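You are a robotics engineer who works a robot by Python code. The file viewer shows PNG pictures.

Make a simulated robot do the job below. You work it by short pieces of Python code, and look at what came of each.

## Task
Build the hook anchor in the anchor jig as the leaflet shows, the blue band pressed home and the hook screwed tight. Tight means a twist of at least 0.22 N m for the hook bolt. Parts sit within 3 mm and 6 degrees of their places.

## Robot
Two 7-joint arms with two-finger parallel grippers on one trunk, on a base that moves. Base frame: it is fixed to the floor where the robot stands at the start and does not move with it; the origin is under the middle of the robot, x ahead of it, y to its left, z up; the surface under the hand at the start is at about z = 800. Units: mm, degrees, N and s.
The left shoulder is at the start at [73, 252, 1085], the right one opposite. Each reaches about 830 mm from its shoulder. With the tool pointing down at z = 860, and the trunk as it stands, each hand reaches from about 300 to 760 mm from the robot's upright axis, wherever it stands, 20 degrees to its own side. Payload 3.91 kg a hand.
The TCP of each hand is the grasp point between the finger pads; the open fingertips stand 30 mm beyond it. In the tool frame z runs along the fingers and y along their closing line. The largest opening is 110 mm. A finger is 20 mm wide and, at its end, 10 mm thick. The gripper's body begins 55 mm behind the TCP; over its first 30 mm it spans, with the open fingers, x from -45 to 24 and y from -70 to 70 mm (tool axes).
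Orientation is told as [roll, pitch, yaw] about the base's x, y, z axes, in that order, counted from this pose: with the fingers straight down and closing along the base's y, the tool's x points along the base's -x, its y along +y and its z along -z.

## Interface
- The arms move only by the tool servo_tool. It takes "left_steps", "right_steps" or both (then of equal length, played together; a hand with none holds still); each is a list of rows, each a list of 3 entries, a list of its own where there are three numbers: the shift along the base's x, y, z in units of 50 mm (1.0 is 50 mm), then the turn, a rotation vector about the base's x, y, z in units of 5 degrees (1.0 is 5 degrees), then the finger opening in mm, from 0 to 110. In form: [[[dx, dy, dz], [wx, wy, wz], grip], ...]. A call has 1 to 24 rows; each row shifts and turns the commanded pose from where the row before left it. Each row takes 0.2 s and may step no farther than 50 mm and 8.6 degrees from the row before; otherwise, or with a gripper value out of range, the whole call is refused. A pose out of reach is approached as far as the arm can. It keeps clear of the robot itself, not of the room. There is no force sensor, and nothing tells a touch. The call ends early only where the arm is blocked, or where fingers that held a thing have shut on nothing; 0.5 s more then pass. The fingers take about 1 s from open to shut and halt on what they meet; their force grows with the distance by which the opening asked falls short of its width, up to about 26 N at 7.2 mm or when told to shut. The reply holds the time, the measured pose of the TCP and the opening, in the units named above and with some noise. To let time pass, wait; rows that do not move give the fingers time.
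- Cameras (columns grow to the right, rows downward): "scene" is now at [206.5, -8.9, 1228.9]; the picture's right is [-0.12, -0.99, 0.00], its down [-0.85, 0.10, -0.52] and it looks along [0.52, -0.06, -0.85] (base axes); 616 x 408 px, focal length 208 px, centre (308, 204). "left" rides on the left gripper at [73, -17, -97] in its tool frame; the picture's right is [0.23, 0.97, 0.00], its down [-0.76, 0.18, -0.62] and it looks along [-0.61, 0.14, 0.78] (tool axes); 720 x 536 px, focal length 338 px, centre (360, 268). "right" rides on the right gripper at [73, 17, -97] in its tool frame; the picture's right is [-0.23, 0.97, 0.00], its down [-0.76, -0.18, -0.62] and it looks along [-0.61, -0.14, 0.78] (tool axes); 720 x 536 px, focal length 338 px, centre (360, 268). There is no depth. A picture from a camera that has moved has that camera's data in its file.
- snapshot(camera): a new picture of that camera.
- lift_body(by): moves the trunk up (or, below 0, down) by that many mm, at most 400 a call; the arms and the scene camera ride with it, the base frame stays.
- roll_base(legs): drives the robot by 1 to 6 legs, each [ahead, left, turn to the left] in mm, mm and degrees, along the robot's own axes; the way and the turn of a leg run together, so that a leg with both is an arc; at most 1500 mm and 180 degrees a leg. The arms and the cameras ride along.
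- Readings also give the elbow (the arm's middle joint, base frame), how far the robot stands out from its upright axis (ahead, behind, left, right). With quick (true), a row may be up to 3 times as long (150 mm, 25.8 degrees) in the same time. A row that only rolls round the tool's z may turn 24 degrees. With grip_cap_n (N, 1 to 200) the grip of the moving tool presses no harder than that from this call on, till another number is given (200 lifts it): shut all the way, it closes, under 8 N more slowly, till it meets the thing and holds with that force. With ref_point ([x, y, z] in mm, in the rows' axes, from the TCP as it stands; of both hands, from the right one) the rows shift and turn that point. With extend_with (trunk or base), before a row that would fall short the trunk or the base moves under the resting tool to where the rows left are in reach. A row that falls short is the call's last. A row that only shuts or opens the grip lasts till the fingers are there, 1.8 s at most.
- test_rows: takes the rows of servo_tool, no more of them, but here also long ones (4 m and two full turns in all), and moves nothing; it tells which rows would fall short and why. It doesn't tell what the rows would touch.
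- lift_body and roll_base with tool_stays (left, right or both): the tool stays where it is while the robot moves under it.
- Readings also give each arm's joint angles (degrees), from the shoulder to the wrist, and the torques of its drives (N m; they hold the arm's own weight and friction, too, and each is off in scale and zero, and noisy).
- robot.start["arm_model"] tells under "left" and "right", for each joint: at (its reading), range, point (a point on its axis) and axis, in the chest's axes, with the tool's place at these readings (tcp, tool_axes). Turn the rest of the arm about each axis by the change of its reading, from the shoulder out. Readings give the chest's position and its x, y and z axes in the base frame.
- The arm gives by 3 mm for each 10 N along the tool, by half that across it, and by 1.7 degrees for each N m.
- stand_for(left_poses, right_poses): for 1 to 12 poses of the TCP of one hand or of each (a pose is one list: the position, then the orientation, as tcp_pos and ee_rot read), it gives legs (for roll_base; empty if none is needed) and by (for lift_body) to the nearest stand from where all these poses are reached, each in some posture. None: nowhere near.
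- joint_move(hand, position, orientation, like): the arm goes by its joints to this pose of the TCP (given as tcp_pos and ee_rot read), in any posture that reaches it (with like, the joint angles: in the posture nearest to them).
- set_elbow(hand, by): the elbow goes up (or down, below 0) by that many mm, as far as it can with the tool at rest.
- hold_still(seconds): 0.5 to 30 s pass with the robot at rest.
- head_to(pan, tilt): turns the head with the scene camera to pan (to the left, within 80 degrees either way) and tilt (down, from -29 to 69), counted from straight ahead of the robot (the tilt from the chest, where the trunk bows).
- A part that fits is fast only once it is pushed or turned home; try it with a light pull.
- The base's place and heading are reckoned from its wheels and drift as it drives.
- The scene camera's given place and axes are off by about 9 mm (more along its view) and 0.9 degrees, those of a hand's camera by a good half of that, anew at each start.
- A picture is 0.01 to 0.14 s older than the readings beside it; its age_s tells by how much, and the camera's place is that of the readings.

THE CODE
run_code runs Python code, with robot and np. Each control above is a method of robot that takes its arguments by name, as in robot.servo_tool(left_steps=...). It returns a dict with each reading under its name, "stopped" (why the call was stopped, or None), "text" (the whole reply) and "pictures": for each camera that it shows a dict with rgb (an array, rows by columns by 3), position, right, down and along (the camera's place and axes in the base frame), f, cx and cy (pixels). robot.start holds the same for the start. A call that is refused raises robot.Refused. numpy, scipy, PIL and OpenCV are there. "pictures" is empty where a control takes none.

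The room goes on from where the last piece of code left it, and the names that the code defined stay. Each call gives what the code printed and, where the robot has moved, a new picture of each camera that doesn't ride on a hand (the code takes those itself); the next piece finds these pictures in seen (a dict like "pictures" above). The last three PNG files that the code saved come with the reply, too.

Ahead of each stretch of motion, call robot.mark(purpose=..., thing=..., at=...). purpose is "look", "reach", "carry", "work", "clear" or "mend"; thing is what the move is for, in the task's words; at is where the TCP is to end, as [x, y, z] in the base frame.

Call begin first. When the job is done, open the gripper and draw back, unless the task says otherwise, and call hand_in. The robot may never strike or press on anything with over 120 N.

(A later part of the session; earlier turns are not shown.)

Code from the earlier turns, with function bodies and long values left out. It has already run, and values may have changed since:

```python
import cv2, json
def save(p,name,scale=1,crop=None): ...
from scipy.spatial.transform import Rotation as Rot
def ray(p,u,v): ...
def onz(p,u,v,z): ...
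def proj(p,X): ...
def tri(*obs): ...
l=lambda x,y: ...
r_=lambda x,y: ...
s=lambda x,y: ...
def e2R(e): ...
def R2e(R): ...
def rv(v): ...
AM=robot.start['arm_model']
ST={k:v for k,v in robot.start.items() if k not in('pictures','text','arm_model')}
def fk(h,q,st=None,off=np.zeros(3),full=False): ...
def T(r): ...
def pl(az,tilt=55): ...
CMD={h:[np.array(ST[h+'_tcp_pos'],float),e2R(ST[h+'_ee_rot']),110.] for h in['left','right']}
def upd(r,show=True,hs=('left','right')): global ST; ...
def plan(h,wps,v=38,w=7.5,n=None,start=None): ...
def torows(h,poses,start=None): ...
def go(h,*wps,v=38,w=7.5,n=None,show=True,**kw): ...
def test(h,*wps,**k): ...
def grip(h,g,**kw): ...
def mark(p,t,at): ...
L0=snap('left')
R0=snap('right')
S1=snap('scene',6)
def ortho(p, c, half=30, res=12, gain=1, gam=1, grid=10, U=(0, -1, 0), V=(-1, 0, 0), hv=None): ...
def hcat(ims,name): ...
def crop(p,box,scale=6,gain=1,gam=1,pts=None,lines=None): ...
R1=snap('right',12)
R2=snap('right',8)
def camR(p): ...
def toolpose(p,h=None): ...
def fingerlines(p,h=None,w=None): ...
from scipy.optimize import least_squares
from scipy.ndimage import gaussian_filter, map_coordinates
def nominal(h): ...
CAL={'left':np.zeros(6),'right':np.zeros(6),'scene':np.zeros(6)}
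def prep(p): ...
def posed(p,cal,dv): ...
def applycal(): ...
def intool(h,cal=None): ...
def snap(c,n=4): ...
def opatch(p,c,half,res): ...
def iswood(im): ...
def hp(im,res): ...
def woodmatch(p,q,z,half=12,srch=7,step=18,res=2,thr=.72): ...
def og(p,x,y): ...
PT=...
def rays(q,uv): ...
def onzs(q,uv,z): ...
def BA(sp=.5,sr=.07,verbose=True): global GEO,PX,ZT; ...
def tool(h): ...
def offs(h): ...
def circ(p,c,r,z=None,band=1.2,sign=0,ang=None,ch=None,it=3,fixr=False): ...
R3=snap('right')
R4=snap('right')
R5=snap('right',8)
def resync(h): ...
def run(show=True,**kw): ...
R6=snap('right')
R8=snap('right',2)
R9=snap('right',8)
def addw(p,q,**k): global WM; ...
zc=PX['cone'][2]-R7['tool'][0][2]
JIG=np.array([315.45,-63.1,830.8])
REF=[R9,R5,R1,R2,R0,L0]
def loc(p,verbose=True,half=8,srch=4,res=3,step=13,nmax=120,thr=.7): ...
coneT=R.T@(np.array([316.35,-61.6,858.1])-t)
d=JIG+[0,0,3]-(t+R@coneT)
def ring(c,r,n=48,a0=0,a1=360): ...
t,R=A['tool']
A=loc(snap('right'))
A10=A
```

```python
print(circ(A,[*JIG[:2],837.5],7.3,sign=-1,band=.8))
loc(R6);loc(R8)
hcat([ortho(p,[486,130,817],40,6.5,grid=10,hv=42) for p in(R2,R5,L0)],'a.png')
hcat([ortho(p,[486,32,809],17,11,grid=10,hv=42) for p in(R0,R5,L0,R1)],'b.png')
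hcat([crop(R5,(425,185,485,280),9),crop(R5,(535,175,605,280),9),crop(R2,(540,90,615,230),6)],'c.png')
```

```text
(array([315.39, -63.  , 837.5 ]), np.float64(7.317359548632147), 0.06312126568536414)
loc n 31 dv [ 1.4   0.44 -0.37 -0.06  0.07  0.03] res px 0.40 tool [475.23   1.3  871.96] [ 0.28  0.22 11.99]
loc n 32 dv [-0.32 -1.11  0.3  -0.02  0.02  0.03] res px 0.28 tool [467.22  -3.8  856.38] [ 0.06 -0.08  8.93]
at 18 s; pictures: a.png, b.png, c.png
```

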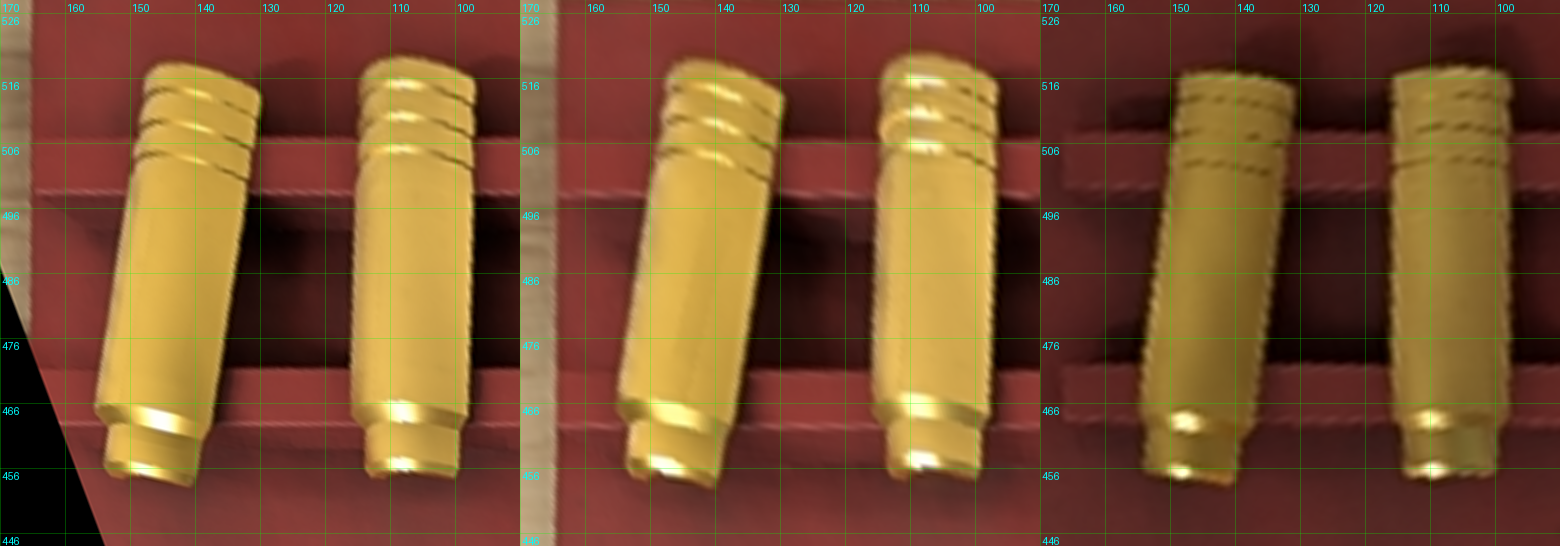

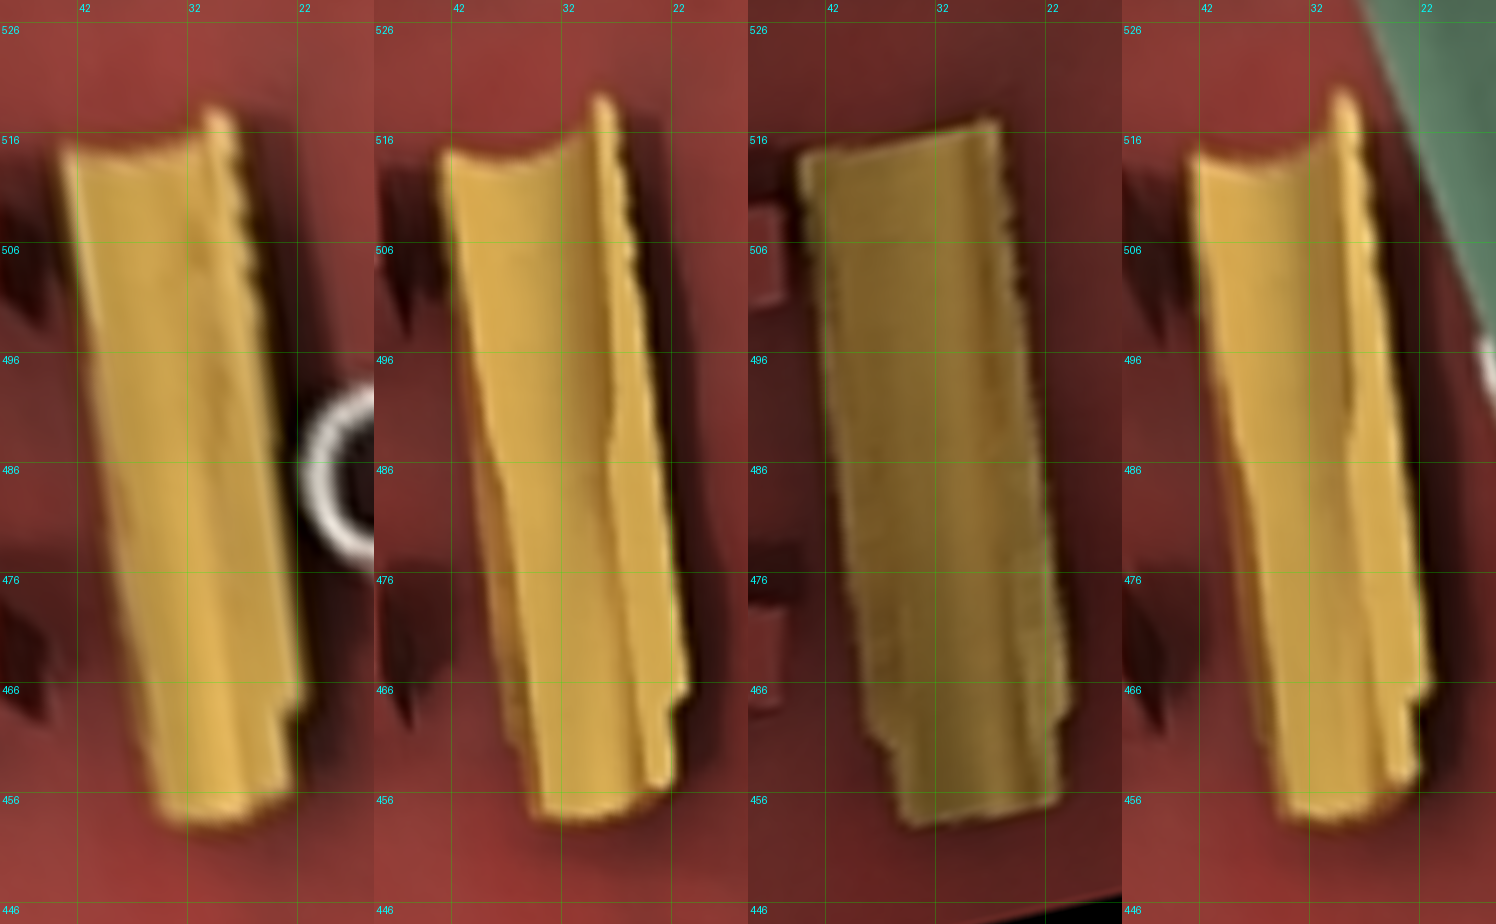

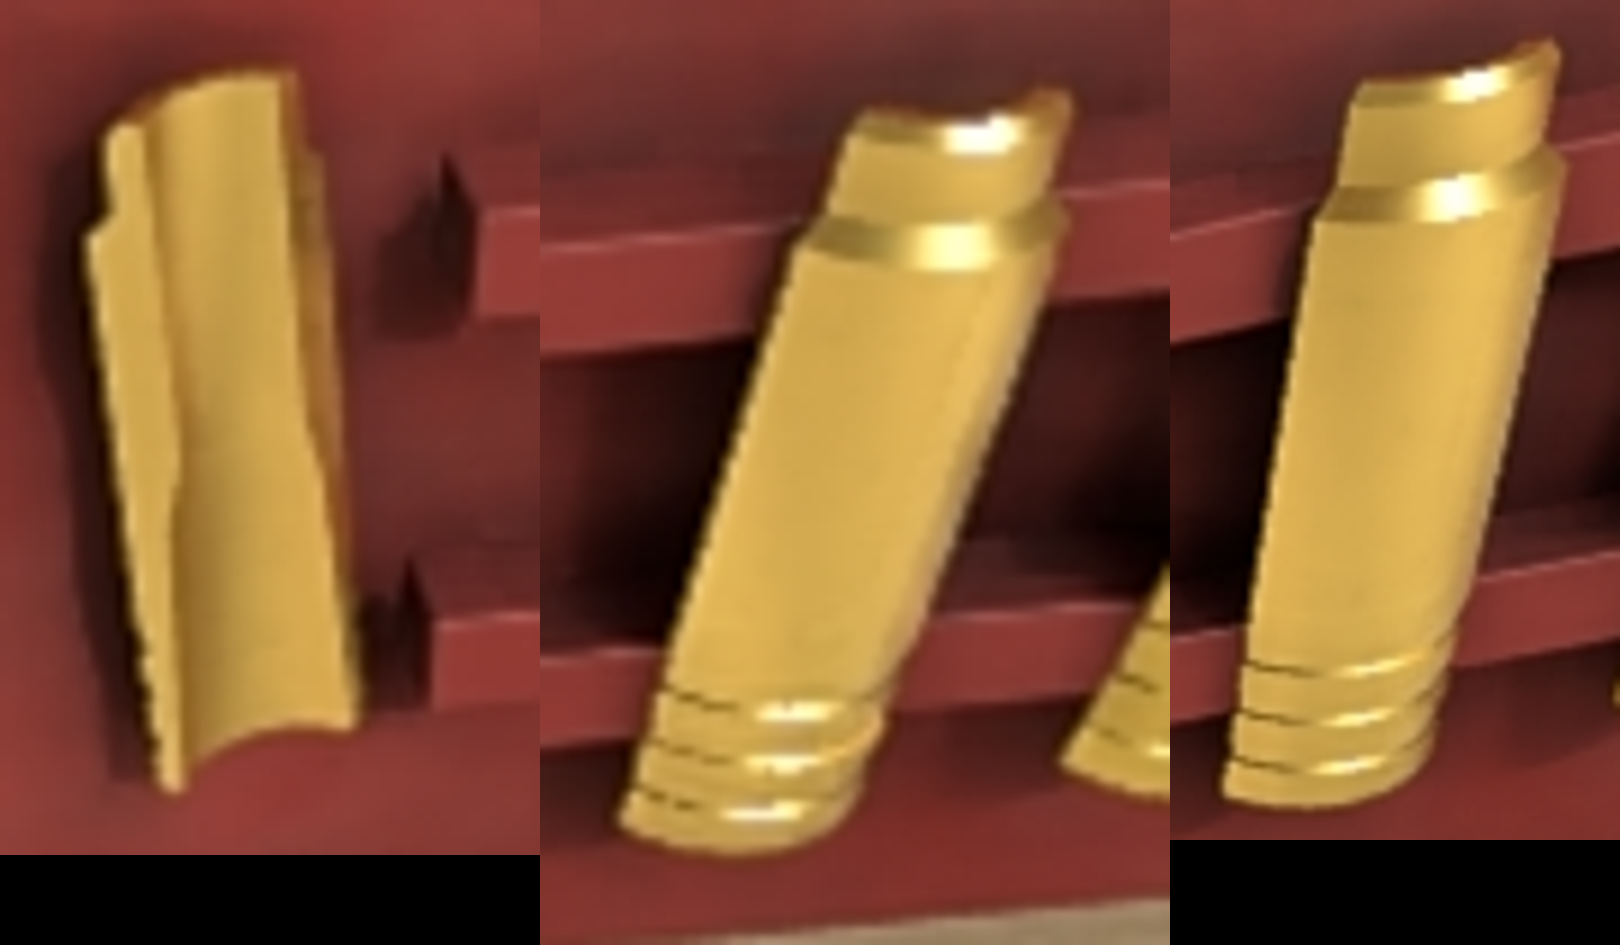

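```python
def ik(h,p,R,q0,off=np.zeros(3),wq=.02,j3=None):
    lo,hi=np.array(AM[h]['range']).T
    def f(q):
        X,RR=fk(h,q,off=off);e=np.r_[X-p,np.degrees(Rot.from_matrix(RR@R.T).as_rotvec())*3,(q-q0)*wq*np.array([2,2,2,1,.7,.7,.5]),np.maximum(0,12-np.minimum(q-lo,hi-q))*.1]
        return e
    so=least_squares(f,np.clip(q0,lo+.01,hi-.01),bounds=(lo,hi),max_nfev=30);return so.x,np.linalg.norm(so.fun[:6])
def simpath(h,poses,q0,off=np.zeros(3)):
    q=np.array(q0,float);E=[];Q=[]
    for p,R,g in poses: q,e=ik(h,p,R,q,off);E.append(e);Q.append(q)
    return np.array(Q),max(E)
def placepose(az,th,z=862): R=e2R([0,90-th,az]);return np.array([JIG[0],JIG[1],z])-R[:,2]*32,R
picks={'C':([467,31,835],e2R([0,-15,8])),'B':([474,107,845],e2R([0,-20,-1])),'A':([474,143,845],e2R([0,-20,-8]))}
places={'C':placepose(120,15),'B':placepose(180,20),'A':placepose(60,20)}
for off in([-130,0,0],[-130,-80,0],[-180,-80,0],[-130,-160,0]):
    off=np.array(off,float);print('== base',off)
    ps=[[*map(float,np.array(v[0])-off),*map(float,R2e(v[1]))] for d in(picks,places) for v in d.values()]
    print(robot.stand_for(left_poses=ps)['text'].replace('\n',' '))
    for k in'CBA':
        st=[CMD['left'][0]+off,CMD['left'][1],30]
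        Q,e=simpath('left',plan('left',[picks[k]],start=st,v=48,w=8.4),ST['left_joint angles'],off);print(k,'pick',Q[-1].round(),round(e,1))
        st=[np.array(picks[k][0],float),picks[k][1],30];az={'C':120,'B':180,'A':60}[k]
        for mid in([az/2] if k!='B' else[90,-90]):
            Q2,e=simpath('left',plan('left',[((st[0]+places[k][0])/2+[0,0,70],e2R([0,25,mid])),places[k]],start=st,v=48,w=8.4),Q[-1],off)
            print('   place',Q2[-1].round(),round(e,1),'elbow',fk('left',Q2[-1],off=off,full=True)[2][[3,5]].round().tolist())
```

```text
== base [-130.    0.    0.]
legs: [[75.0, 0.0, 0.0]] by: 0.0
C pick [118.  12. -98.  79.  74. -78.  78.] 0.0
   place [ 37.   9. -33. 127.  37. -55. 161.] 0.1 elbow [[3.0, 289.0, 760.0], [208.0, 123.0, 920.0]]
B pick [118.  26. -97.  91.  69. -74.  68.] 0.0
   place [ 60.  -2. -77. 117. 139. 103.  61.] 79.6 elbow [[110.0, 213.0, 800.0], [107.0, -63.0, 938.0]]
   place [ 132.  -17. -124.  117.   36. -108.  -37.] 0.0 elbow [[251.0, 132.0, 1128.0], [107.0, -63.0, 938.0]]
A pick [118.  32. -97.  94.  70. -70.  58.] 0.0
   place [107.  25. -95.  83. 152. -57.  88.] 0.0 elbow [[247.0, 364.0, 1008.0], [420.0, 117.0, 938.0]]
== base [-130.  -80.    0.]
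legs: [[75.0, 0.0, 0.0]] by: 0.0
C pick [118.  24. -97.  88.  73. -77.  75.] 0.0
   place [ 37.  27. -28. 132.  51. -47. 162.] 0.2 elbow [[1.0, 309.0, 787.0], [208.0, 123.0, 920.0]]
B pick [118.  37. -97.  95.  69. -71.  62.] 0.0
   place [ 48.   8. -67. 130. 136.  95.  52.] 60.5 elbow [[55.0, 192.0, 772.0], [107.0, -63.0, 938.0]]
   place [ 140.  -13. -133.  131.   37. -105.  -24.] 0.0 elbow [[251.0, 78.0, 1171.0], [107.0, -63.0, 938.0]]
A pick [118.  43. -97.  96.  72. -68.  50.] 0.0
   place [107.  36. -95.  88. 153. -63.  85.] 0.0 elbow [[221.0, 341.0, 1014.0], [420.0, 117.0, 938.0]]
== base [-180.  -80.    0.]
legs: [[75.0, 0.0, 0.0]] by: 0.0
C pick [118.  19. -97.  73.  76. -75.  65.] 0.0
   place [ 48.  30. -34. 123.  55. -41. 164.] 0.2 elbow [[3.0, 327.0, 812.0], [208.0, 123.0, 919.0]]
B pick [118.  32. -97.  81.  73. -69.  53.] 0.0
   place [ 38.  -2. -50. 125. 135.  79.  39.] 56.7 elbow [[-45.0, 139.0, 760.0], [107.0, -63.0, 938.0]]
   place [ 131.    0. -128.  125.   24. -103.  -42.] 0.0 elbow [[223.0, 150.0, 1128.0], [107.0, -63.0, 938.0]]
A pick [118.  37. -96.  82.  76. -66.  41.] 0.0
   place [106.  29. -92.  73. 153. -72.  83.] 0.0 elbow [[187.0, 308.0, 1008.0], [420.0, 117.0, 938.0]]
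== base [-130. -160.    0.]
legs: [] by: 0.0
C pick [118.  36. -98.  93.  73. -75.  68.] 0.0
   place [ 110.   65. -115.  132.  127.   14.  119.] 0.0 elbow [[101.0, 383.0, 1045.0], [208.0, 123.0, 920.0]]
B pick [118.  48. -97.  97.  71. -68.  52.] 0.0
   place [  3. -23. -27. 142. -29. -49. 172.] 11.8 elbow [[-174.0, -50.0, 808.0], [106.0, -51.0, 937.0]]
   place [ 138.    0. -141.  141.   24. -109.  -25.] 0.0 elbow [[267.0, 75.0, 1163.0], [107.0, -63.0, 938.0]]
A pick [118.  52. -97.  95.  75. -65.  39.] 0.0
   place [106.  45. -94.  89. 153. -71.  81.] 0.0 elbow [[190.0, 307.0, 1020.0], [420.0, 117.0, 938.0]]
at 18 s; pictures: scene
```

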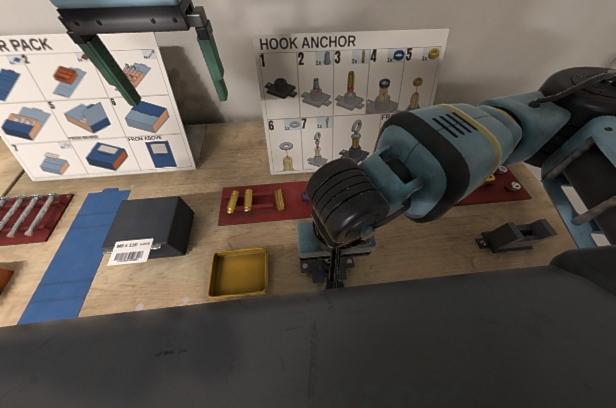

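```python
mark('clear','cone nut',[365,-205,900])
p0=CMD['right'][0]
go('right',(p0+[2,-3,24],[0,0,0],30),([365,-205,900],[0,0,45],40))
RP=loc(snap('right'));save(RP,'r.png',2)
def testseq(h,wps):
    print(robot.test_rows(**{h+'_steps':torows(h,[(np.array(p,float),R,30) for p,R in wps])})['text'])
for off in([-150,-60,0],[-190,-70,0],[-230,-100,0]):
    off=np.array(off,float);print('==',off)
    pc=placepose(106,15);pb=places['B'];pa=places['A']
    seq=[picks['C'],([400,0,930],e2R([0,25,55])),pc,([400,60,930],e2R([0,25,55])),picks['B'],([400,40,950],e2R([0,10,-90])),(pb[0]+[0,0,50],pb[1]),pb,(pb[0]+[0,0,50],pb[1]),([400,40,950],e2R([0,10,-90])),picks['A'],([400,60,930],e2R([0,25,30])),pa]
    testseq('left',[(np.array(p)-off,R) for p,R in seq])
```

```text
t 20.0 stopped None chest [54.8, -0.7, 1097.3]
right [365.6, -204.2, 901.3] [0.2, 0.2, 45.1] w 40.9 | cmd [ 365. -205.  900.] [ 0.  0. 45.] 
   q [122.7, 54.0, -91.6, 135.8, -88.8, 89.2, -143.3] tq [12.64, -0.36, 7.51, 0.01, -0.04, 0.07, -0.01]
loc n 185 dv [ 1.78  0.33 -0.1   0.06 -0.06  0.04] res px 0.13 tool [ 364.44 -203.93  900.25] [ 0.18  0.15 45.05]
== [-150.  -60.    0.]
every row is in reach
== [-190.  -70.    0.]
every row is in reach
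== [-230. -100.    0.]
every row is in reach
at 20 s; pictures: scene, r.png
```

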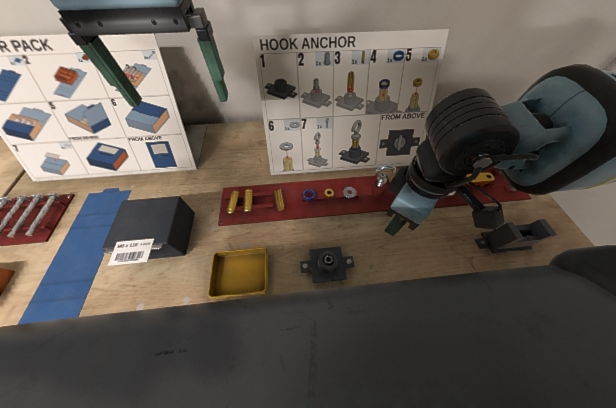

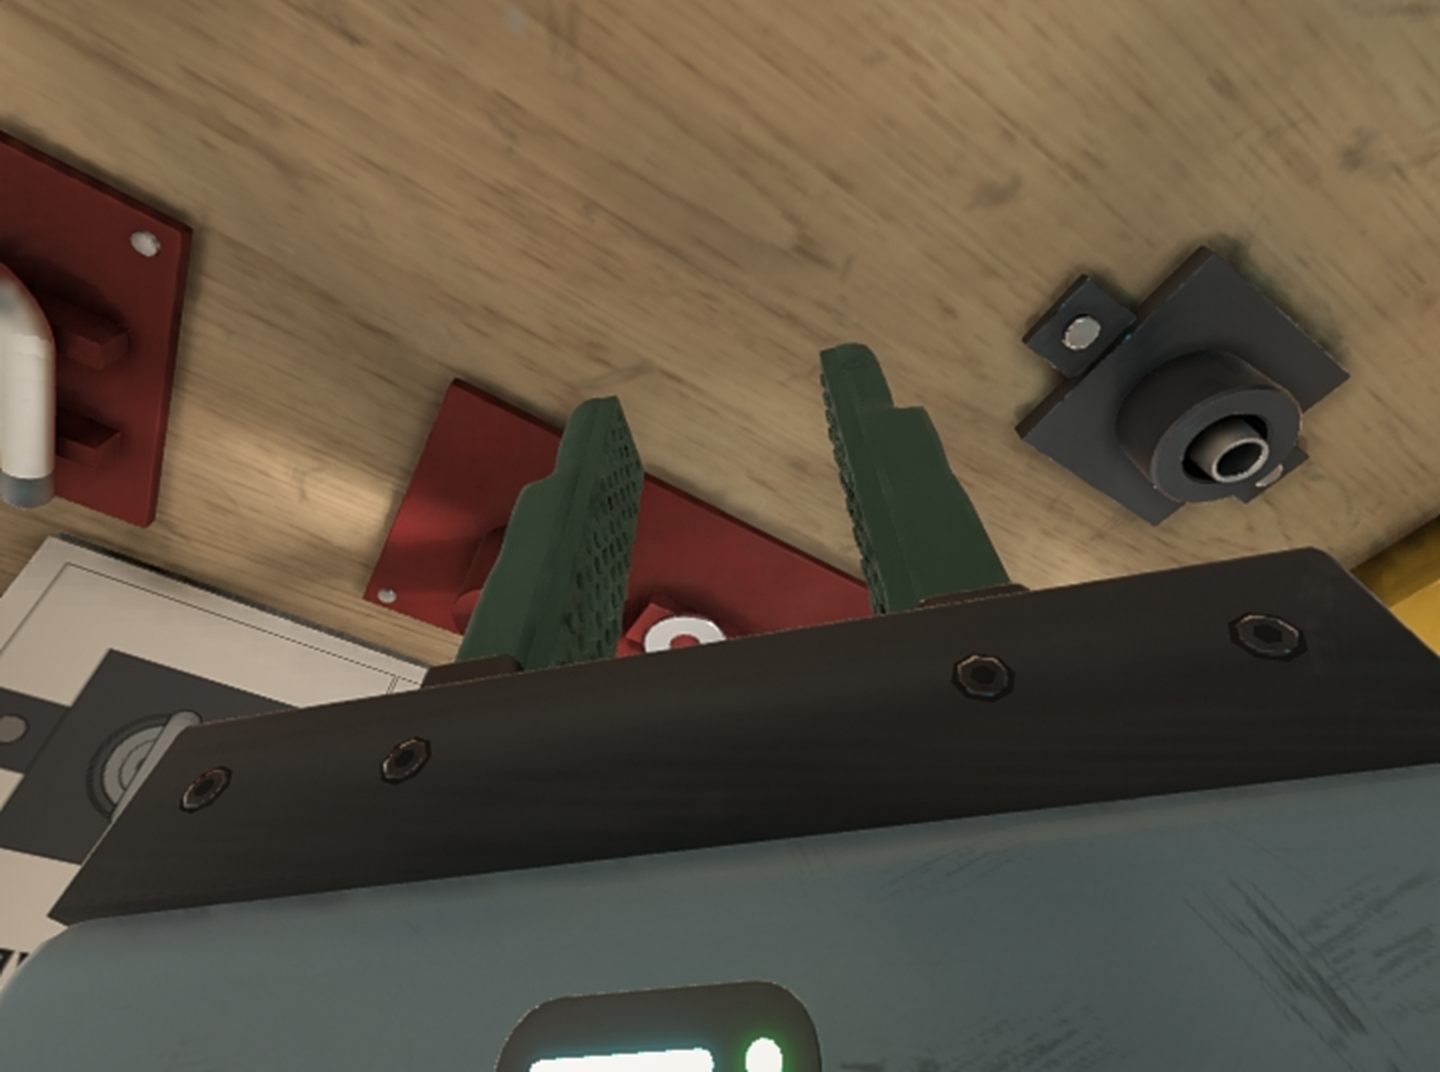

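```python
for off in([0,0,0],[-120,0,0],[-170,0,0],[-200,0,0]):
    off=np.array(off,float);print('==',off)
    testseq('left',[(np.array(p)-off,R) for p,R in seq])
addw(RP,R9);addw(RP,R0);addw(A10,R9)
cj=circ(RP,JIG,11.3,band=.8,sign=1,ang=np.arange(190,350,5));print(cj);cc=circ(RP,[*JIG[:2],837.5],7.3,band=.8,sign=-1);print(cc)
PT['conej']=[(RP,*proj(RP,cc[0])),(A10,*proj(A10,circ(A10,[*JIG[:2],837.5],7.3,sign=-1,band=.8)[0]))]
PT['ear1'].append((RP,1081.5/2,331.5/2));PT['ear1c'].append((RP,1025/2,342/2));PT['plc'].append((RP,1157/2,526/2))
BA()
crop(A10,(325,172,400,240),14,gain=5,gam=.6).save('a.png')
print('tray',tri((R1,1213/2,112/2),(S1,266,248.5)),tri((R0,*((np.array([190,635]))/4+[320,50])),(S1,200+748/4,20+580/4)))
```

```text
== [0. 0. 0.]
left hand would fall short: row 7, 8, 9, 10 (row 7: the arm would meet the robot's body; short by 71.0 mm and 48.0 degrees; another posture of the arm reaches the last pose; with extend_with the robot looks for a place from which the rows are in reach)
== [-120.    0.    0.]
every row is in reach
== [-170.    0.    0.]
every row is in reach
== [-200.    0.    0.]
every row is in reach
wood 25 20 122
wood 25 2 116
wood 24 20 179
(array([315.62, -62.83, 830.8 ]), np.float64(11.496912976111952), 0.06851211057607909)
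(array([315.36, -62.98, 837.5 ]), np.float64(7.294864975144508), 0.06185841400107739)
{'left': array([-3.7 ,  1.45, -0.13,  0.4 , -0.35, -0.11]), 'right': array([-1.62,  4.38,  1.98, -0.5 ,  0.08,  0.19]), 'scene': array([  0.19,   1.63, -17.4 ,   0.43,  -0.16,  -0.7 ])} 
sd [0.22 0.22 0.49 0.1  0.09 0.07 0.13 0.15 0.49 0.04 0.05 0.06 1.05 1.34 0.91 0.15 0.12 0.1  0.56 0.09 0.34 0.42 0.18 0.31 0.13] 
geo [799.49   9.45  23.29 -63.94  24.97  45.5    0.79]
{'prior': 0.55, 'fing': 0.47, 'screw': 0.24, 'w2_5': 0.22, 'w1_2': 0.52, 'w0_2': 0.14, 'w0_1': 0.13, 'w0_5': 0.18, 'w5_6': 0.31, 'w2_6': 0.44, 'w20_5': 0.27, 'w16_5': 0.33, 'w16_6': 0.41, 'w14_6': 0.67, 'w20_2': 0.31, 'w25_20': 0.26, 'w25_2': 0.26, 'w24_20': 0.22, 'yellow': 0.21, 'washer': 0.26, 'cone': 0.26, 'blue': 0.38, 'matBL': 0.44, 'rail1': 0.22, 'rail1b': 0.17, 'jig': 0.03, 'ear1': 0.37, 'ear1c': 0.51, 'plc': 0.73, 'conej': 0.24}
{0: array([-0.03,  0.  ,  0.03, -0.  , -0.  ,  0.01]), 1: array([-1.12, -1.12,  0.42, -0.06,  0.04, -0.03]), 2: array([-0.49, -0.11,  0.62,  0.01, -0.08,  0.08]), 5: array([-0.08,  0.37, -0.22, -0.01, -0.03,  0.04]), 6: array([-0.46, -1.02,  0.05, -0.09,  0.04, -0.01]), 14: array([-0.07, -0.3 , -0.54, -0.  ,  0.05, -0.02]), 16: array([-0.15,  1.16, -0.69,  0.08,  0.06, -0.1 ]), 20: array([ 1.02, -0.11,  0.54, -0.03, -0.07,  0.02]), 24: array([ 0.4 ,  0.96, -0.31,  0.09,  0.04, -0.03]), 25: array([ 1.54,  0.17,  0.08,  0.02, -0.02,  0.01])}
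{'yellow': array([485.27, -93.51, 821.37]), 'washer': array([ 485.17, -146.56,  815.65]), 'cone': array([474.01,   0.29, 835.11]), 'blue': array([485.49, -43.61, 821.16]), 'matBL': array([540.05, 175.63, 805.2 ]), 'rail1': array([463.01,  46.63, 814.98]), 'rail1b': array([471.82,  46.84, 814.85]), 'jig': array([315.12, -63.29, 830.81]), 'ear1': array([ 315.1 , -110.4 ,  806.44]), 'ear1c': array([ 326.54, -120.09,  803.32]), 'plc': array([349.57, -28.73, 807.24]), 'conej': array([315.08, -63.24, 837.55])}
[ 0.42  0.84 -0.63  2.48 -0.13 -0.05 -0.43 -0.72 -0.79 -0.32  1.06 -0.01  0.49 -1.68  0.93  0.35  0.36  1.74 -1.32 -0.4  -0.12 -1.31  0.47 -0.81
 -0.05  0.64 -0.19  0.11 -0.24 -0.47 -0.47  0.18 -0.57  0.57] [ 0.04  0.2   0.23  0.21  0.23 -0.19 -0.18 -0.28  0.34 -0.85 -0.15 -0.26 -0.45  0.57  0.47  0.9 ]
tray (array([354.53,  60.64, 829.75]), [1.2, 1.2]) (array([ 487.97, -215.32,  900.06]), [1.5, 1.5])
at 20 s; pictures: scene, a.png
```

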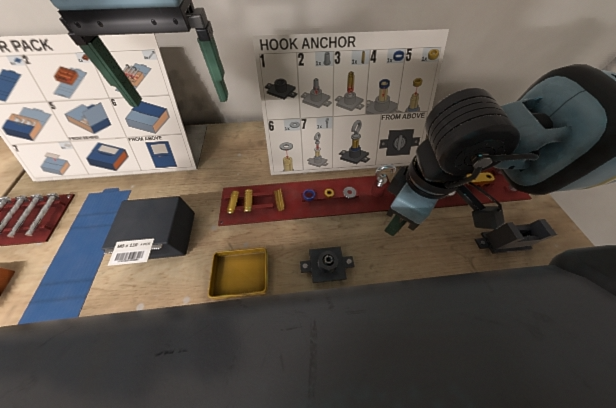

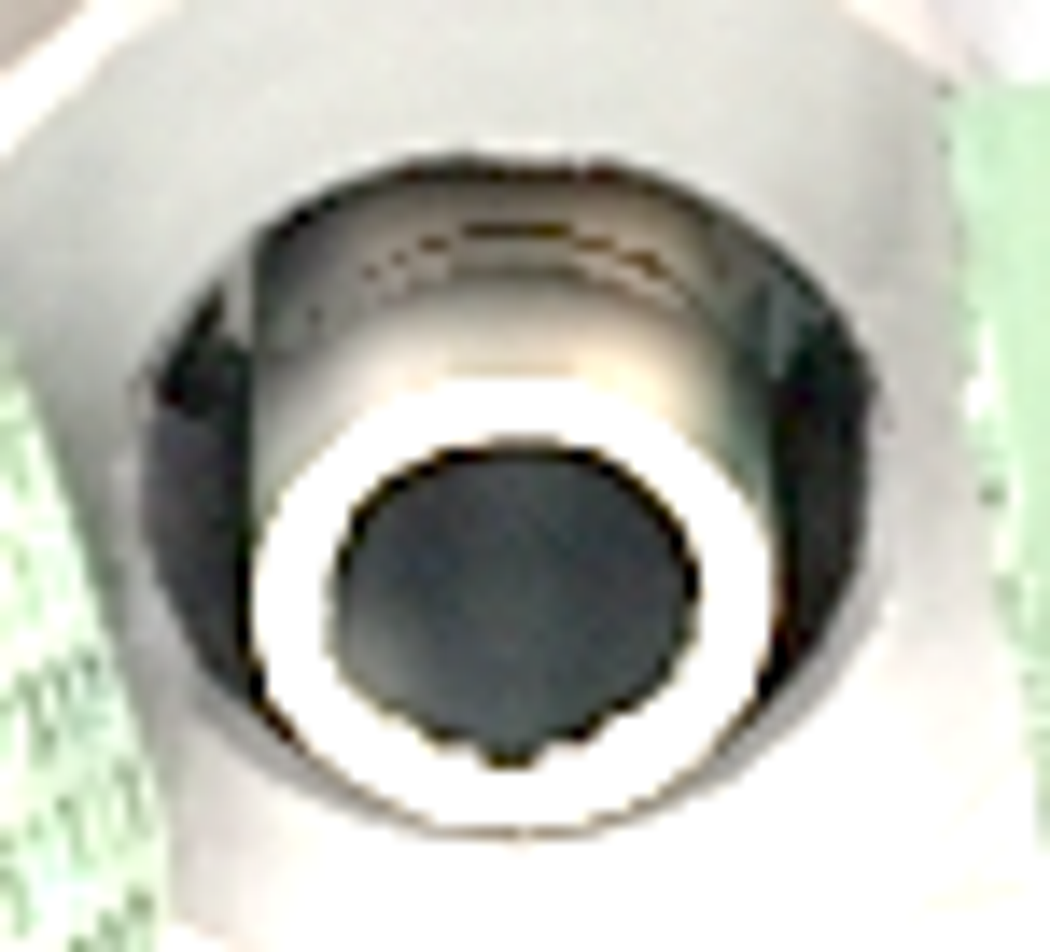

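```python
JIG=np.array([315.13,-63.27,830.8]);REF=[R9,RP,R5,R1,R2,R0,L0]
mark('reach','brass shells',[326,143,1099])
r=robot.roll_base(legs=[[-170,0,0]],tool_stays='right');upd(r);print(r['text'])
resync('left');resync('right')
RP2=snap('right');L1=snap('left');S3=snap('scene')
loc(RP2,srch=8);loc(L1,srch=8,half=10,res=2)
save(L1,'l.png',1.5);save(RP2,'r.png',1.5)
```

```text
t 23.9 stopped None chest [-113.7, -1.1, 1095.1]
left [326.9, 140.4, 1101.2] [-0.1, 0.0, 0.0] w 109.8 | cmd [ 495.2  142.3 1100.2] [-0.1  0.   0. ] 
   q [138.8, 30.7, -78.8, 93.7, 107.6, -108.7, 67.4] tq [18.75, 0.09, 8.02, -2.25, 0.07, 0.11, -0.14]
right [365.9, -203.1, 900.4] [0.2, 0.2, 45.1] w 40.9 | cmd [ 365. -205.  900.] [ 0.  0. 45.] 
   q [123.4, 40.6, -92.6, 98.0, -87.9, 89.1, -167.8] tq [18.23, 0.13, 9.04, -0.18, -0.09, 0.04, 0.01]
t: 23.9
left_tcp_pos: [326.9, 140.4, 1101.2]
left_ee_rot: [-0.1, 0.0, 0.0]
left_gripper_width: 109.8
left_joint angles: [138.8, 30.7, -78.8, 93.7, 107.6, -108.7, 67.4]
left_joint torques: [18.75, 0.09, 8.02, -2.25, 0.07, 0.11, -0.14]
left_elbow: [191.3, 393.4, 1182.6]
right_tcp_pos: [365.9, -203.1, 900.4]
right_ee_rot: [0.2, 0.2, 45.1]
right_gripper_width: 40.9
right_joint angles: [123.4, 40.6, -92.6, 98.0, -87.9, 89.1, -167.8]
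right_joint torques: [18.23, 0.13, 9.04, -0.18, -0.09, 0.04, 0.01]
right_elbow: [174.0, -447.8, 1096.2]
trunk travel left (down, up): [-349.0, 166.0]
robot x, y, heading: [-169.2, -1.5, -0.3]
stands out: [592.0, 307.0, 468.0, 513.0]
chest position: [-113.7, -1.1, 1095.1]
chest axes: [[0.8591, 0.0003, -0.5118], [-0.0003, 1.0, 0.0], [0.5118, 0.0002, 0.8591]]
head pan, tilt: [-6.8, 58.5]
loc n 143 dv [-1.45  0.98 -1.    0.   -0.04 -0.03] res px 0.17 tool [ 363.4  -203.55  901.12] [ 0.17  0.18 45.04]
loc n 165 dv [-2.08 -3.02  0.57  0.26 -0.03 -0.15] res px 0.08 tool [ 324.45  140.93 1101.07] [ 0.19 -0.04  0.04]
at 24 s; pictures: scene, l.png, r.png
```

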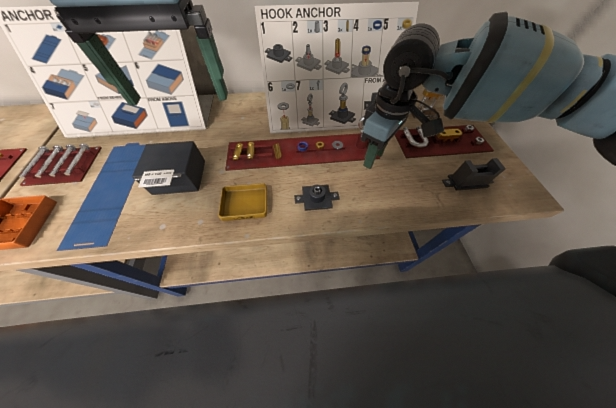

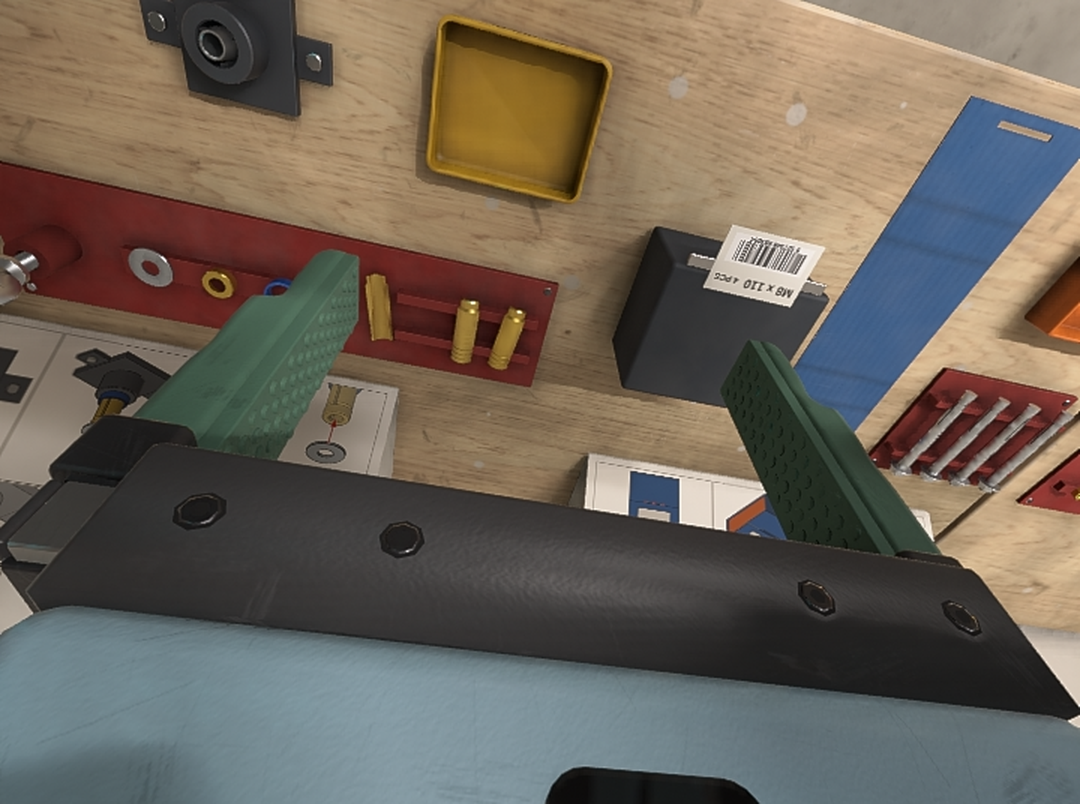

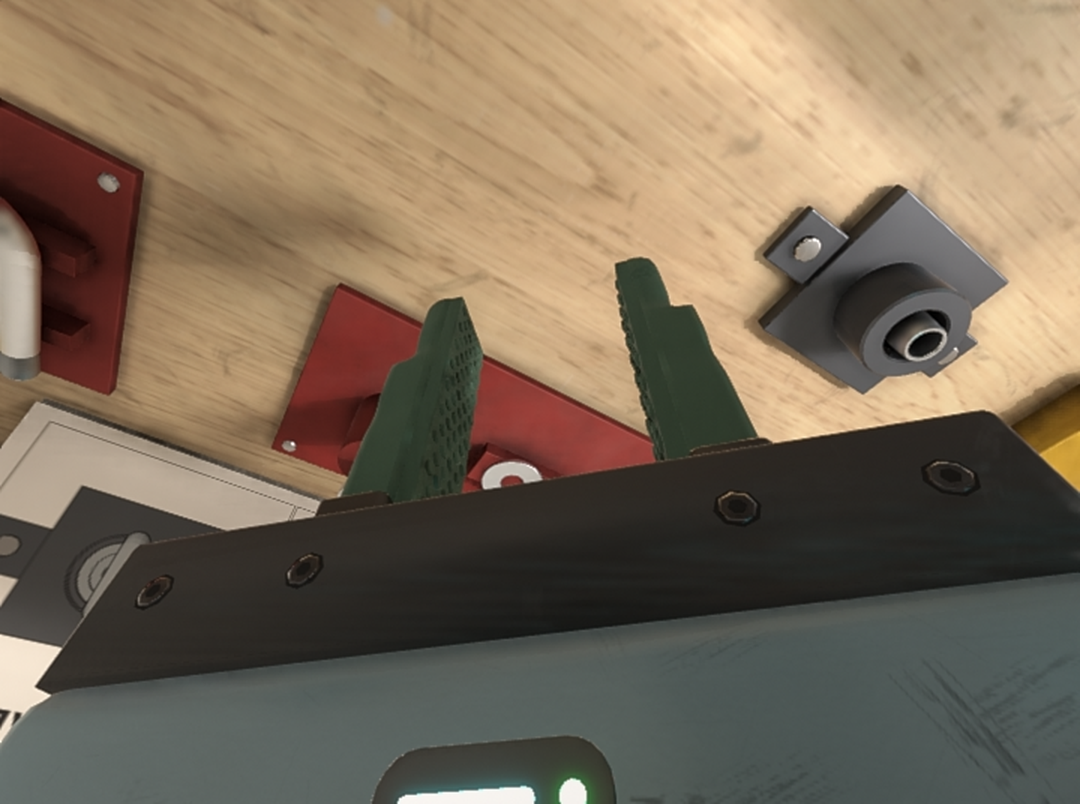

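```python
SH=dict(L=61.7,Ro=11.,al=55.,Rn=9.,ln=8.2,Ri=6.2,Rb=9.3)
def shprof(S):
    L=S['L'];return [(0,S['Rb'],S['Ro']),(28,7.6,S['Ro']),(31,S['Ri'],S['Ro']),(L-S['ln']-1.8,S['Ri'],S['Ro']),(L-S['ln'],S['Ri'],S['Rn']),(L-1.3,S['Ri'],S['Rn']),(L,S['Ri'],S['Rn']-1.3)]
def cyl(r,a,z): a=np.radians(a);return np.stack(np.broadcast_arrays(r*np.cos(a),r*np.sin(a),z),-1).astype(float)
def shpieces(S):
    pr=shprof(S);A=np.linspace(-S['al'],S['al'],13);out=[]
    for (z0,i0,o0),(z1,i1,o1) in zip(pr,pr[1:]):
        for a in zip(A,A[1:]): a=np.array(a);out.append(np.vstack([cyl(i0,a,z0),cyl(o0,a,z0),cyl(i1,a,z1),cyl(o1,a,z1)]))
    return np.array(out)
def shsamples(S):
    pr=shprof(S);P=[];Tn=[]
    for k,((z0,i0,o0),(z1,i1,o1)) in enumerate(zip(pr,pr[1:])):
        n=[14,1,10,1,4,1][k];u=(np.arange(n)+.5)/n
        for a,r0,r1 in[(a,o0,o1) for a in np.linspace(-S['al'],S['al'],13)]+[(-S['al'],i0,i1),(S['al'],i0,i1)]:
            a0,a1=cyl(r0,a,z0),cyl(r1,a,z1);P.append(a0+np.outer(u,a1-a0));Tn.append(np.tile((a1-a0)/np.linalg.norm(a1-a0),(n,1)))
    A=np.linspace(-S['al'],S['al'],18)[1:-1]
    for z,i,o in(pr[0],pr[-1],pr[-2]):
        for r in(i,o): P.append(cyl(r,A,z));Tn.append(cyl(1,A+90,0))
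    return np.vstack(P),np.vstack(Tn)
def shlines(t,R,S=None):
    S=S or SH;pr=shprof(S);A=np.linspace(-S['al'],S['al'],15);o=[]
    for a in(-S['al'],S['al']): o.append(np.array([cyl(p[2],a,p[0]) for p in pr]+[cyl(p[1],a,p[0]) for p in pr[::-1]]+[cyl(pr[0][2],a,0)]))
    o+=[cyl(pr[0][1],A,0),cyl(pr[0][2],A,0),cyl(pr[3][2],A,pr[3][0]),cyl(pr[-1][1],A,pr[-1][0]),cyl(pr[-1][2],A,pr[-1][0])]
    return [x@R.T+t for x in o]
def shedges(p,t,R,S,band=2.5):
    pc=proj(p,shpieces(S)@R.T+t);o=np.floor(pc.reshape(-1,2).min(0))-5;sz=((np.ceil(pc.reshape(-1,2).max(0))+5-o)*8).astype(int)
    M=np.zeros((sz[1],sz[0]),np.uint8)
    for x in pc: cv2.fillConvexPoly(M,cv2.convexHull(np.round((x-o)*8).astype(np.int32)),1)
    P,Tn=shsamples(S);uv=proj(p,P@R.T+t);d=proj(p,(P+Tn*.1)@R.T+t)-uv;d/=np.linalg.norm(d,axis=1)[:,None];n=np.stack([d[:,1],-d[:,0]],1)
    ins=lambda x:M[np.round((x[:,1]-o[1])*8).astype(int),np.round((x[:,0]-o[0])*8).astype(int)]>0
    a,b=ins(uv+n*.25),ins(uv-n*.25);n[a]*=-1;k=(a!=b)&~ins(uv+n*2)
    P,uv,n=P[k],uv[k],n[k];s=np.linspace(-band-1.5,band+1.5,int((2*band+3)*5)+1);X=uv[:,None]+n[:,None]*s[None,:,None]-.5
    C=np.stack([map_coordinates(p['rgb'][...,i],[X[...,1],X[...,0]],order=1,mode='nearest') for i in range(3)],-1)
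    green=(C[...,1]>C[...,0]*1.12+4).any(1)
    Y=C[...,1]-C[...,2]+.15*C[...,0];G=-np.gradient(gaussian_filter(Y,(0,2.5)),axis=1);G[:,abs(s)>band]=0;j=G.argmax(1)
    ci=C[np.arange(len(j)),np.maximum(j-7,0)];yel=(ci[:,2]<.68*ci[:,1])&(ci[:,1]>.55*ci[:,0])
    ok=~green&yel&(G.max(1)>1.2)&(abs(s[j])<band-.1)&(uv[:,1]>3)
    return P[ok],(uv+n*s[j][:,None])[ok],n[ok]
def shfit(views,t,R,free=(),sp=(3,3,3),sr=(6,6,6),bands=(4,2.5,1.5),verbose=True,S=None):
    S=dict(S or SH);t0,R0_=np.array(t,float),R;c=np.array([7,0,35.]);x=np.r_[np.zeros(6),[S[k] for k in free]]
    def pose(x): R=R0_@rv(x[3:6]);return t0+R0_@(c+x[:3])-R@c,R
    for b in bands:
        t,R=pose(x);Pall=shsamples(S)[0];E=[]
        for p in views:
            P,U,n=shedges(p,t,R,S,b);E.append((p,np.array([np.argmin(((Pall-q)**2).sum(1)) for q in P],int),U,n))
        def f(x):
            t,R=pose(x);Pa=shsamples({**S,**dict(zip(free,x[6:]))})[0] if free else Pall
            return np.concatenate([((proj(p,Pa[i]@R.T+t)-U)*n).sum(1)/.5 for p,i,U,n in E]+[x[:3]/sp,x[3:6]/sr])
        so=least_squares(f,x,loss='soft_l1',f_scale=.7);x=so.x;S.update(zip(free,map(float,x[6:])))
    t,R=pose(x)
    if verbose: print('n',[len(e[1]) for e in E],'res %.2f'%(np.median(abs(so.fun))*.5),'t',t,'axis',R[:,2].round(3).tolist(),'convex',R[:,0].round(3).tolist(),'dx',x,'sd',np.sqrt(np.diag(np.linalg.pinv(so.jac.T@so.jac))))
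    return t,R,S
def shpose(bot,top,conv):
    z=np.array(top,float)-bot;z/=np.linalg.norm(z);x=np.array(conv,float);x-=z*(x@z);x/=np.linalg.norm(x);return np.array(bot)-6.3*x,np.array([x,np.cross(z,x),z]).T
def shcrop(p,t,R,H=700,m=12,extra=[],**k):
    uv=proj(p,np.vstack(shlines(t,R)));b=(*(np.floor(uv.min(0))-m).astype(int),*(np.ceil(uv.max(0))+m).astype(int))
    return crop(p,tuple(map(int,b)),max(1,int(H/max(b[3]-b[1],b[2]-b[0]))),lines=shlines(t,R)+extra,**k)
loc(R6);loc(R8)
fr=('L','al','Rn','ln')
SB=shfit([R2,R5,L0,R0,R1,R3,R6,L1],*shpose([515.6,106.8,816.2],[454,108,818],[0,0,1]),free=fr+('Ro',))
SA=shfit([R2,R5,L0,R0,R1,R3,R6,L1],*shpose([514.5,139.8,816.2],[453.5,147.2,818],[0,0,1]),free=fr+('Ro',))
SC=shfit([R5,L0,R0,R1,R4,R8,L1],*shpose([515.3,35,810.5],[454,27.5,810.5],[0,-.24,-.97]),free=fr+('Ro','Ri'))
hcat([shcrop(R2,*SB[:2]),shcrop(R5,*SC[:2]),shcrop(L0,*SC[:2]),shcrop(R8,*SC[:2])],'a.png')
```

```text
loc n 28 dv [ 1.09  0.1  -0.55 -0.04  0.04  0.04] res px 0.42 tool [474.97   1.02 871.83] [ 0.29  0.19 12.  ]
loc n 32 dv [-0.56 -1.38  0.26 -0.02  0.01  0.03] res px 0.29 tool [466.99  -4.06 856.36] [ 0.07 -0.09  8.93]
n [89, 117, 93, 119, 119, 105, 120, 89] res 0.20 t [516.19 106.42 809.34] axis [-0.999, -0.002, 0.048] convex [0.048, -0.004, 0.999] dx [ 0.13 -1.13 -0.95  1.21  1.1  -0.18 61.84 56.98  8.65  7.1  10.79] sd [0.15 0.06 0.11 0.14 0.21 0.5  0.14 0.73 0.09 0.16 0.09]
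n [90, 106, 99, 132, 117, 88, 120, 88] res 0.20 t [515.19 139.24 809.33] axis [-0.992, 0.118, 0.045] convex [0.046, 0.004, 0.999] dx [ 0.02 -0.5  -1.07  0.15  0.93  0.56 61.86 56.01  8.81  7.12 10.9 ] sd [0.14 0.07 0.09 0.17 0.19 0.55 0.11 0.77 0.1  0.17 0.1 ]
n [60, 77, 73, 61, 27, 34, 67] res 0.19 t [515.15  36.52 815.97] axis [-0.993, -0.12, 0.006] convex [0.021, -0.221, -0.975] dx [  0.42  -0.29   0.    -0.    -0.33  -0.96  64.2   51.58 -28.31  21.8   11.6    9.6 ] sd [ 0.34  0.07  0.15  0.21  0.51  0.73  1.5   1.2  26.57  7.71  0.18  0.  ]
at 24 s; pictures: a.png
```

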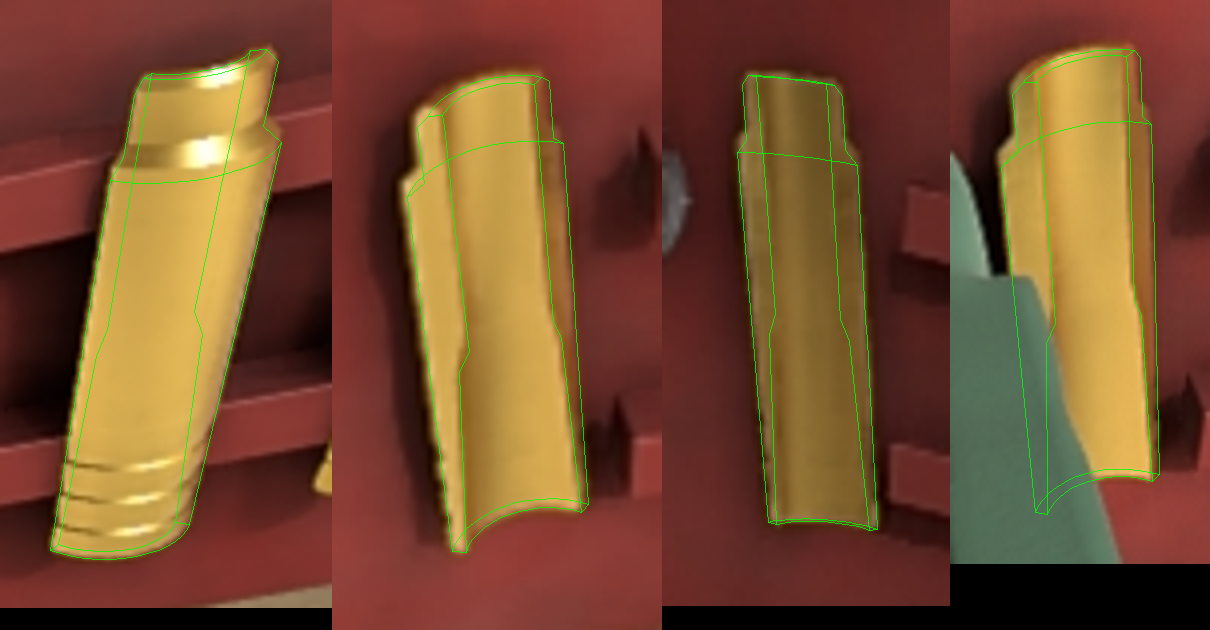

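```python
SH=dict(L=61.9,Ro=10.9,al=56.,Rn=8.8,ln=7.1,Ri=6.1,Rb=9.3)
SB=shfit([R2,R5,L0,R0,R1,R3,R6,L1],*SB[:2]);SA=shfit([R2,R5,L0,R0,R1,R3,R6,L1],*SA[:2])
SC=shfit([R5,L0,R0,R1,R4,R8,L1],*SC[:2],bands=(2,1.5,1.5))
def shp(S,s,r=6.1,y=0): return S[0]+S[1]@np.array([r,y,SH['L']-s])
print('edges',shp(SC,12,y=9.04),shp(SC,12,y=-9.04),'back',shp(SC,12,0)-[0,0,10.9])
yawC=np.degrees(np.arctan2(-SC[1][1,2],-SC[1][0,2]));RC=e2R([0,-15,yawC])
cC=shp(SC,8.5);cC[2]=804.8
tC=cC-RC@[10,0,30];print(yawC,tC)
mark('reach','brass shell',tC)
go('left',(tC+[-25,12,75],RC,40),(tC+[2,2,22],RC,30))
L2=loc(snap('left'),srch=5)
crop(L2,(200,100,560,380),4,gain=1.3,lines=fingerlines(L2)+shlines(*SC[:2])).save('a.png');save(L2,'l.png',1.5)
```

```text
n [89, 105, 91, 119, 118, 112, 118, 89] res 0.20 t [516.25 106.48 809.07] axis [-0.999, -0.003, 0.052] convex [0.052, -0.008, 0.999] dx [-0.14 -0.03 -0.1   0.1   0.2  -0.23] sd [0.08 0.05 0.05 0.09 0.11 0.24]
n [90, 111, 94, 129, 118, 83, 121, 88] res 0.21 t [515.24 139.3  809.23] axis [-0.992, 0.116, 0.048] convex [0.048, 0.003, 0.999] dx [-0.02  0.01 -0.06  0.09  0.12 -0.04] sd [0.07 0.06 0.04 0.12 0.12 0.2 ]
n [88, 110, 130, 94, 60, 62, 97] res 0.20 t [515.08  36.2  815.81] axis [-0.993, -0.121, -0.008] convex [0.034, -0.214, -0.976] dx [ 0.7   0.14  0.01  0.14  0.76 -0.33] sd [0.09 0.05 0.06 0.09 0.12 0.38]
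edges [466.8   20.11 811.42] [464.7   37.63 807.5 ] back [465.54  30.17 804.51]
6.930118106422006 [464.16  28.68 836.37]
t 26.0 stopped None chest [-112.6, -0.6, 1094.7]
left [467.3, 28.8, 859.0] [0.2, -14.8, 6.9] w 29.8 | cmd [466.16  30.68 858.37] [ -0.   -15.     6.93] 
   q [120.9, 8.1, -98.3, 67.8, 79.2, -76.9, 68.9] tq [22.74, 0.92, 8.19, -0.62, -0.24, 0.23, -0.04]
loc n 64 dv [-3.11 -2.01  0.52  0.15  0.   -0.13] res px 0.19 tool [464.85  28.07 858.51] [  0.36 -14.98   6.86]
at 26 s; pictures: scene, a.png, l.png
```

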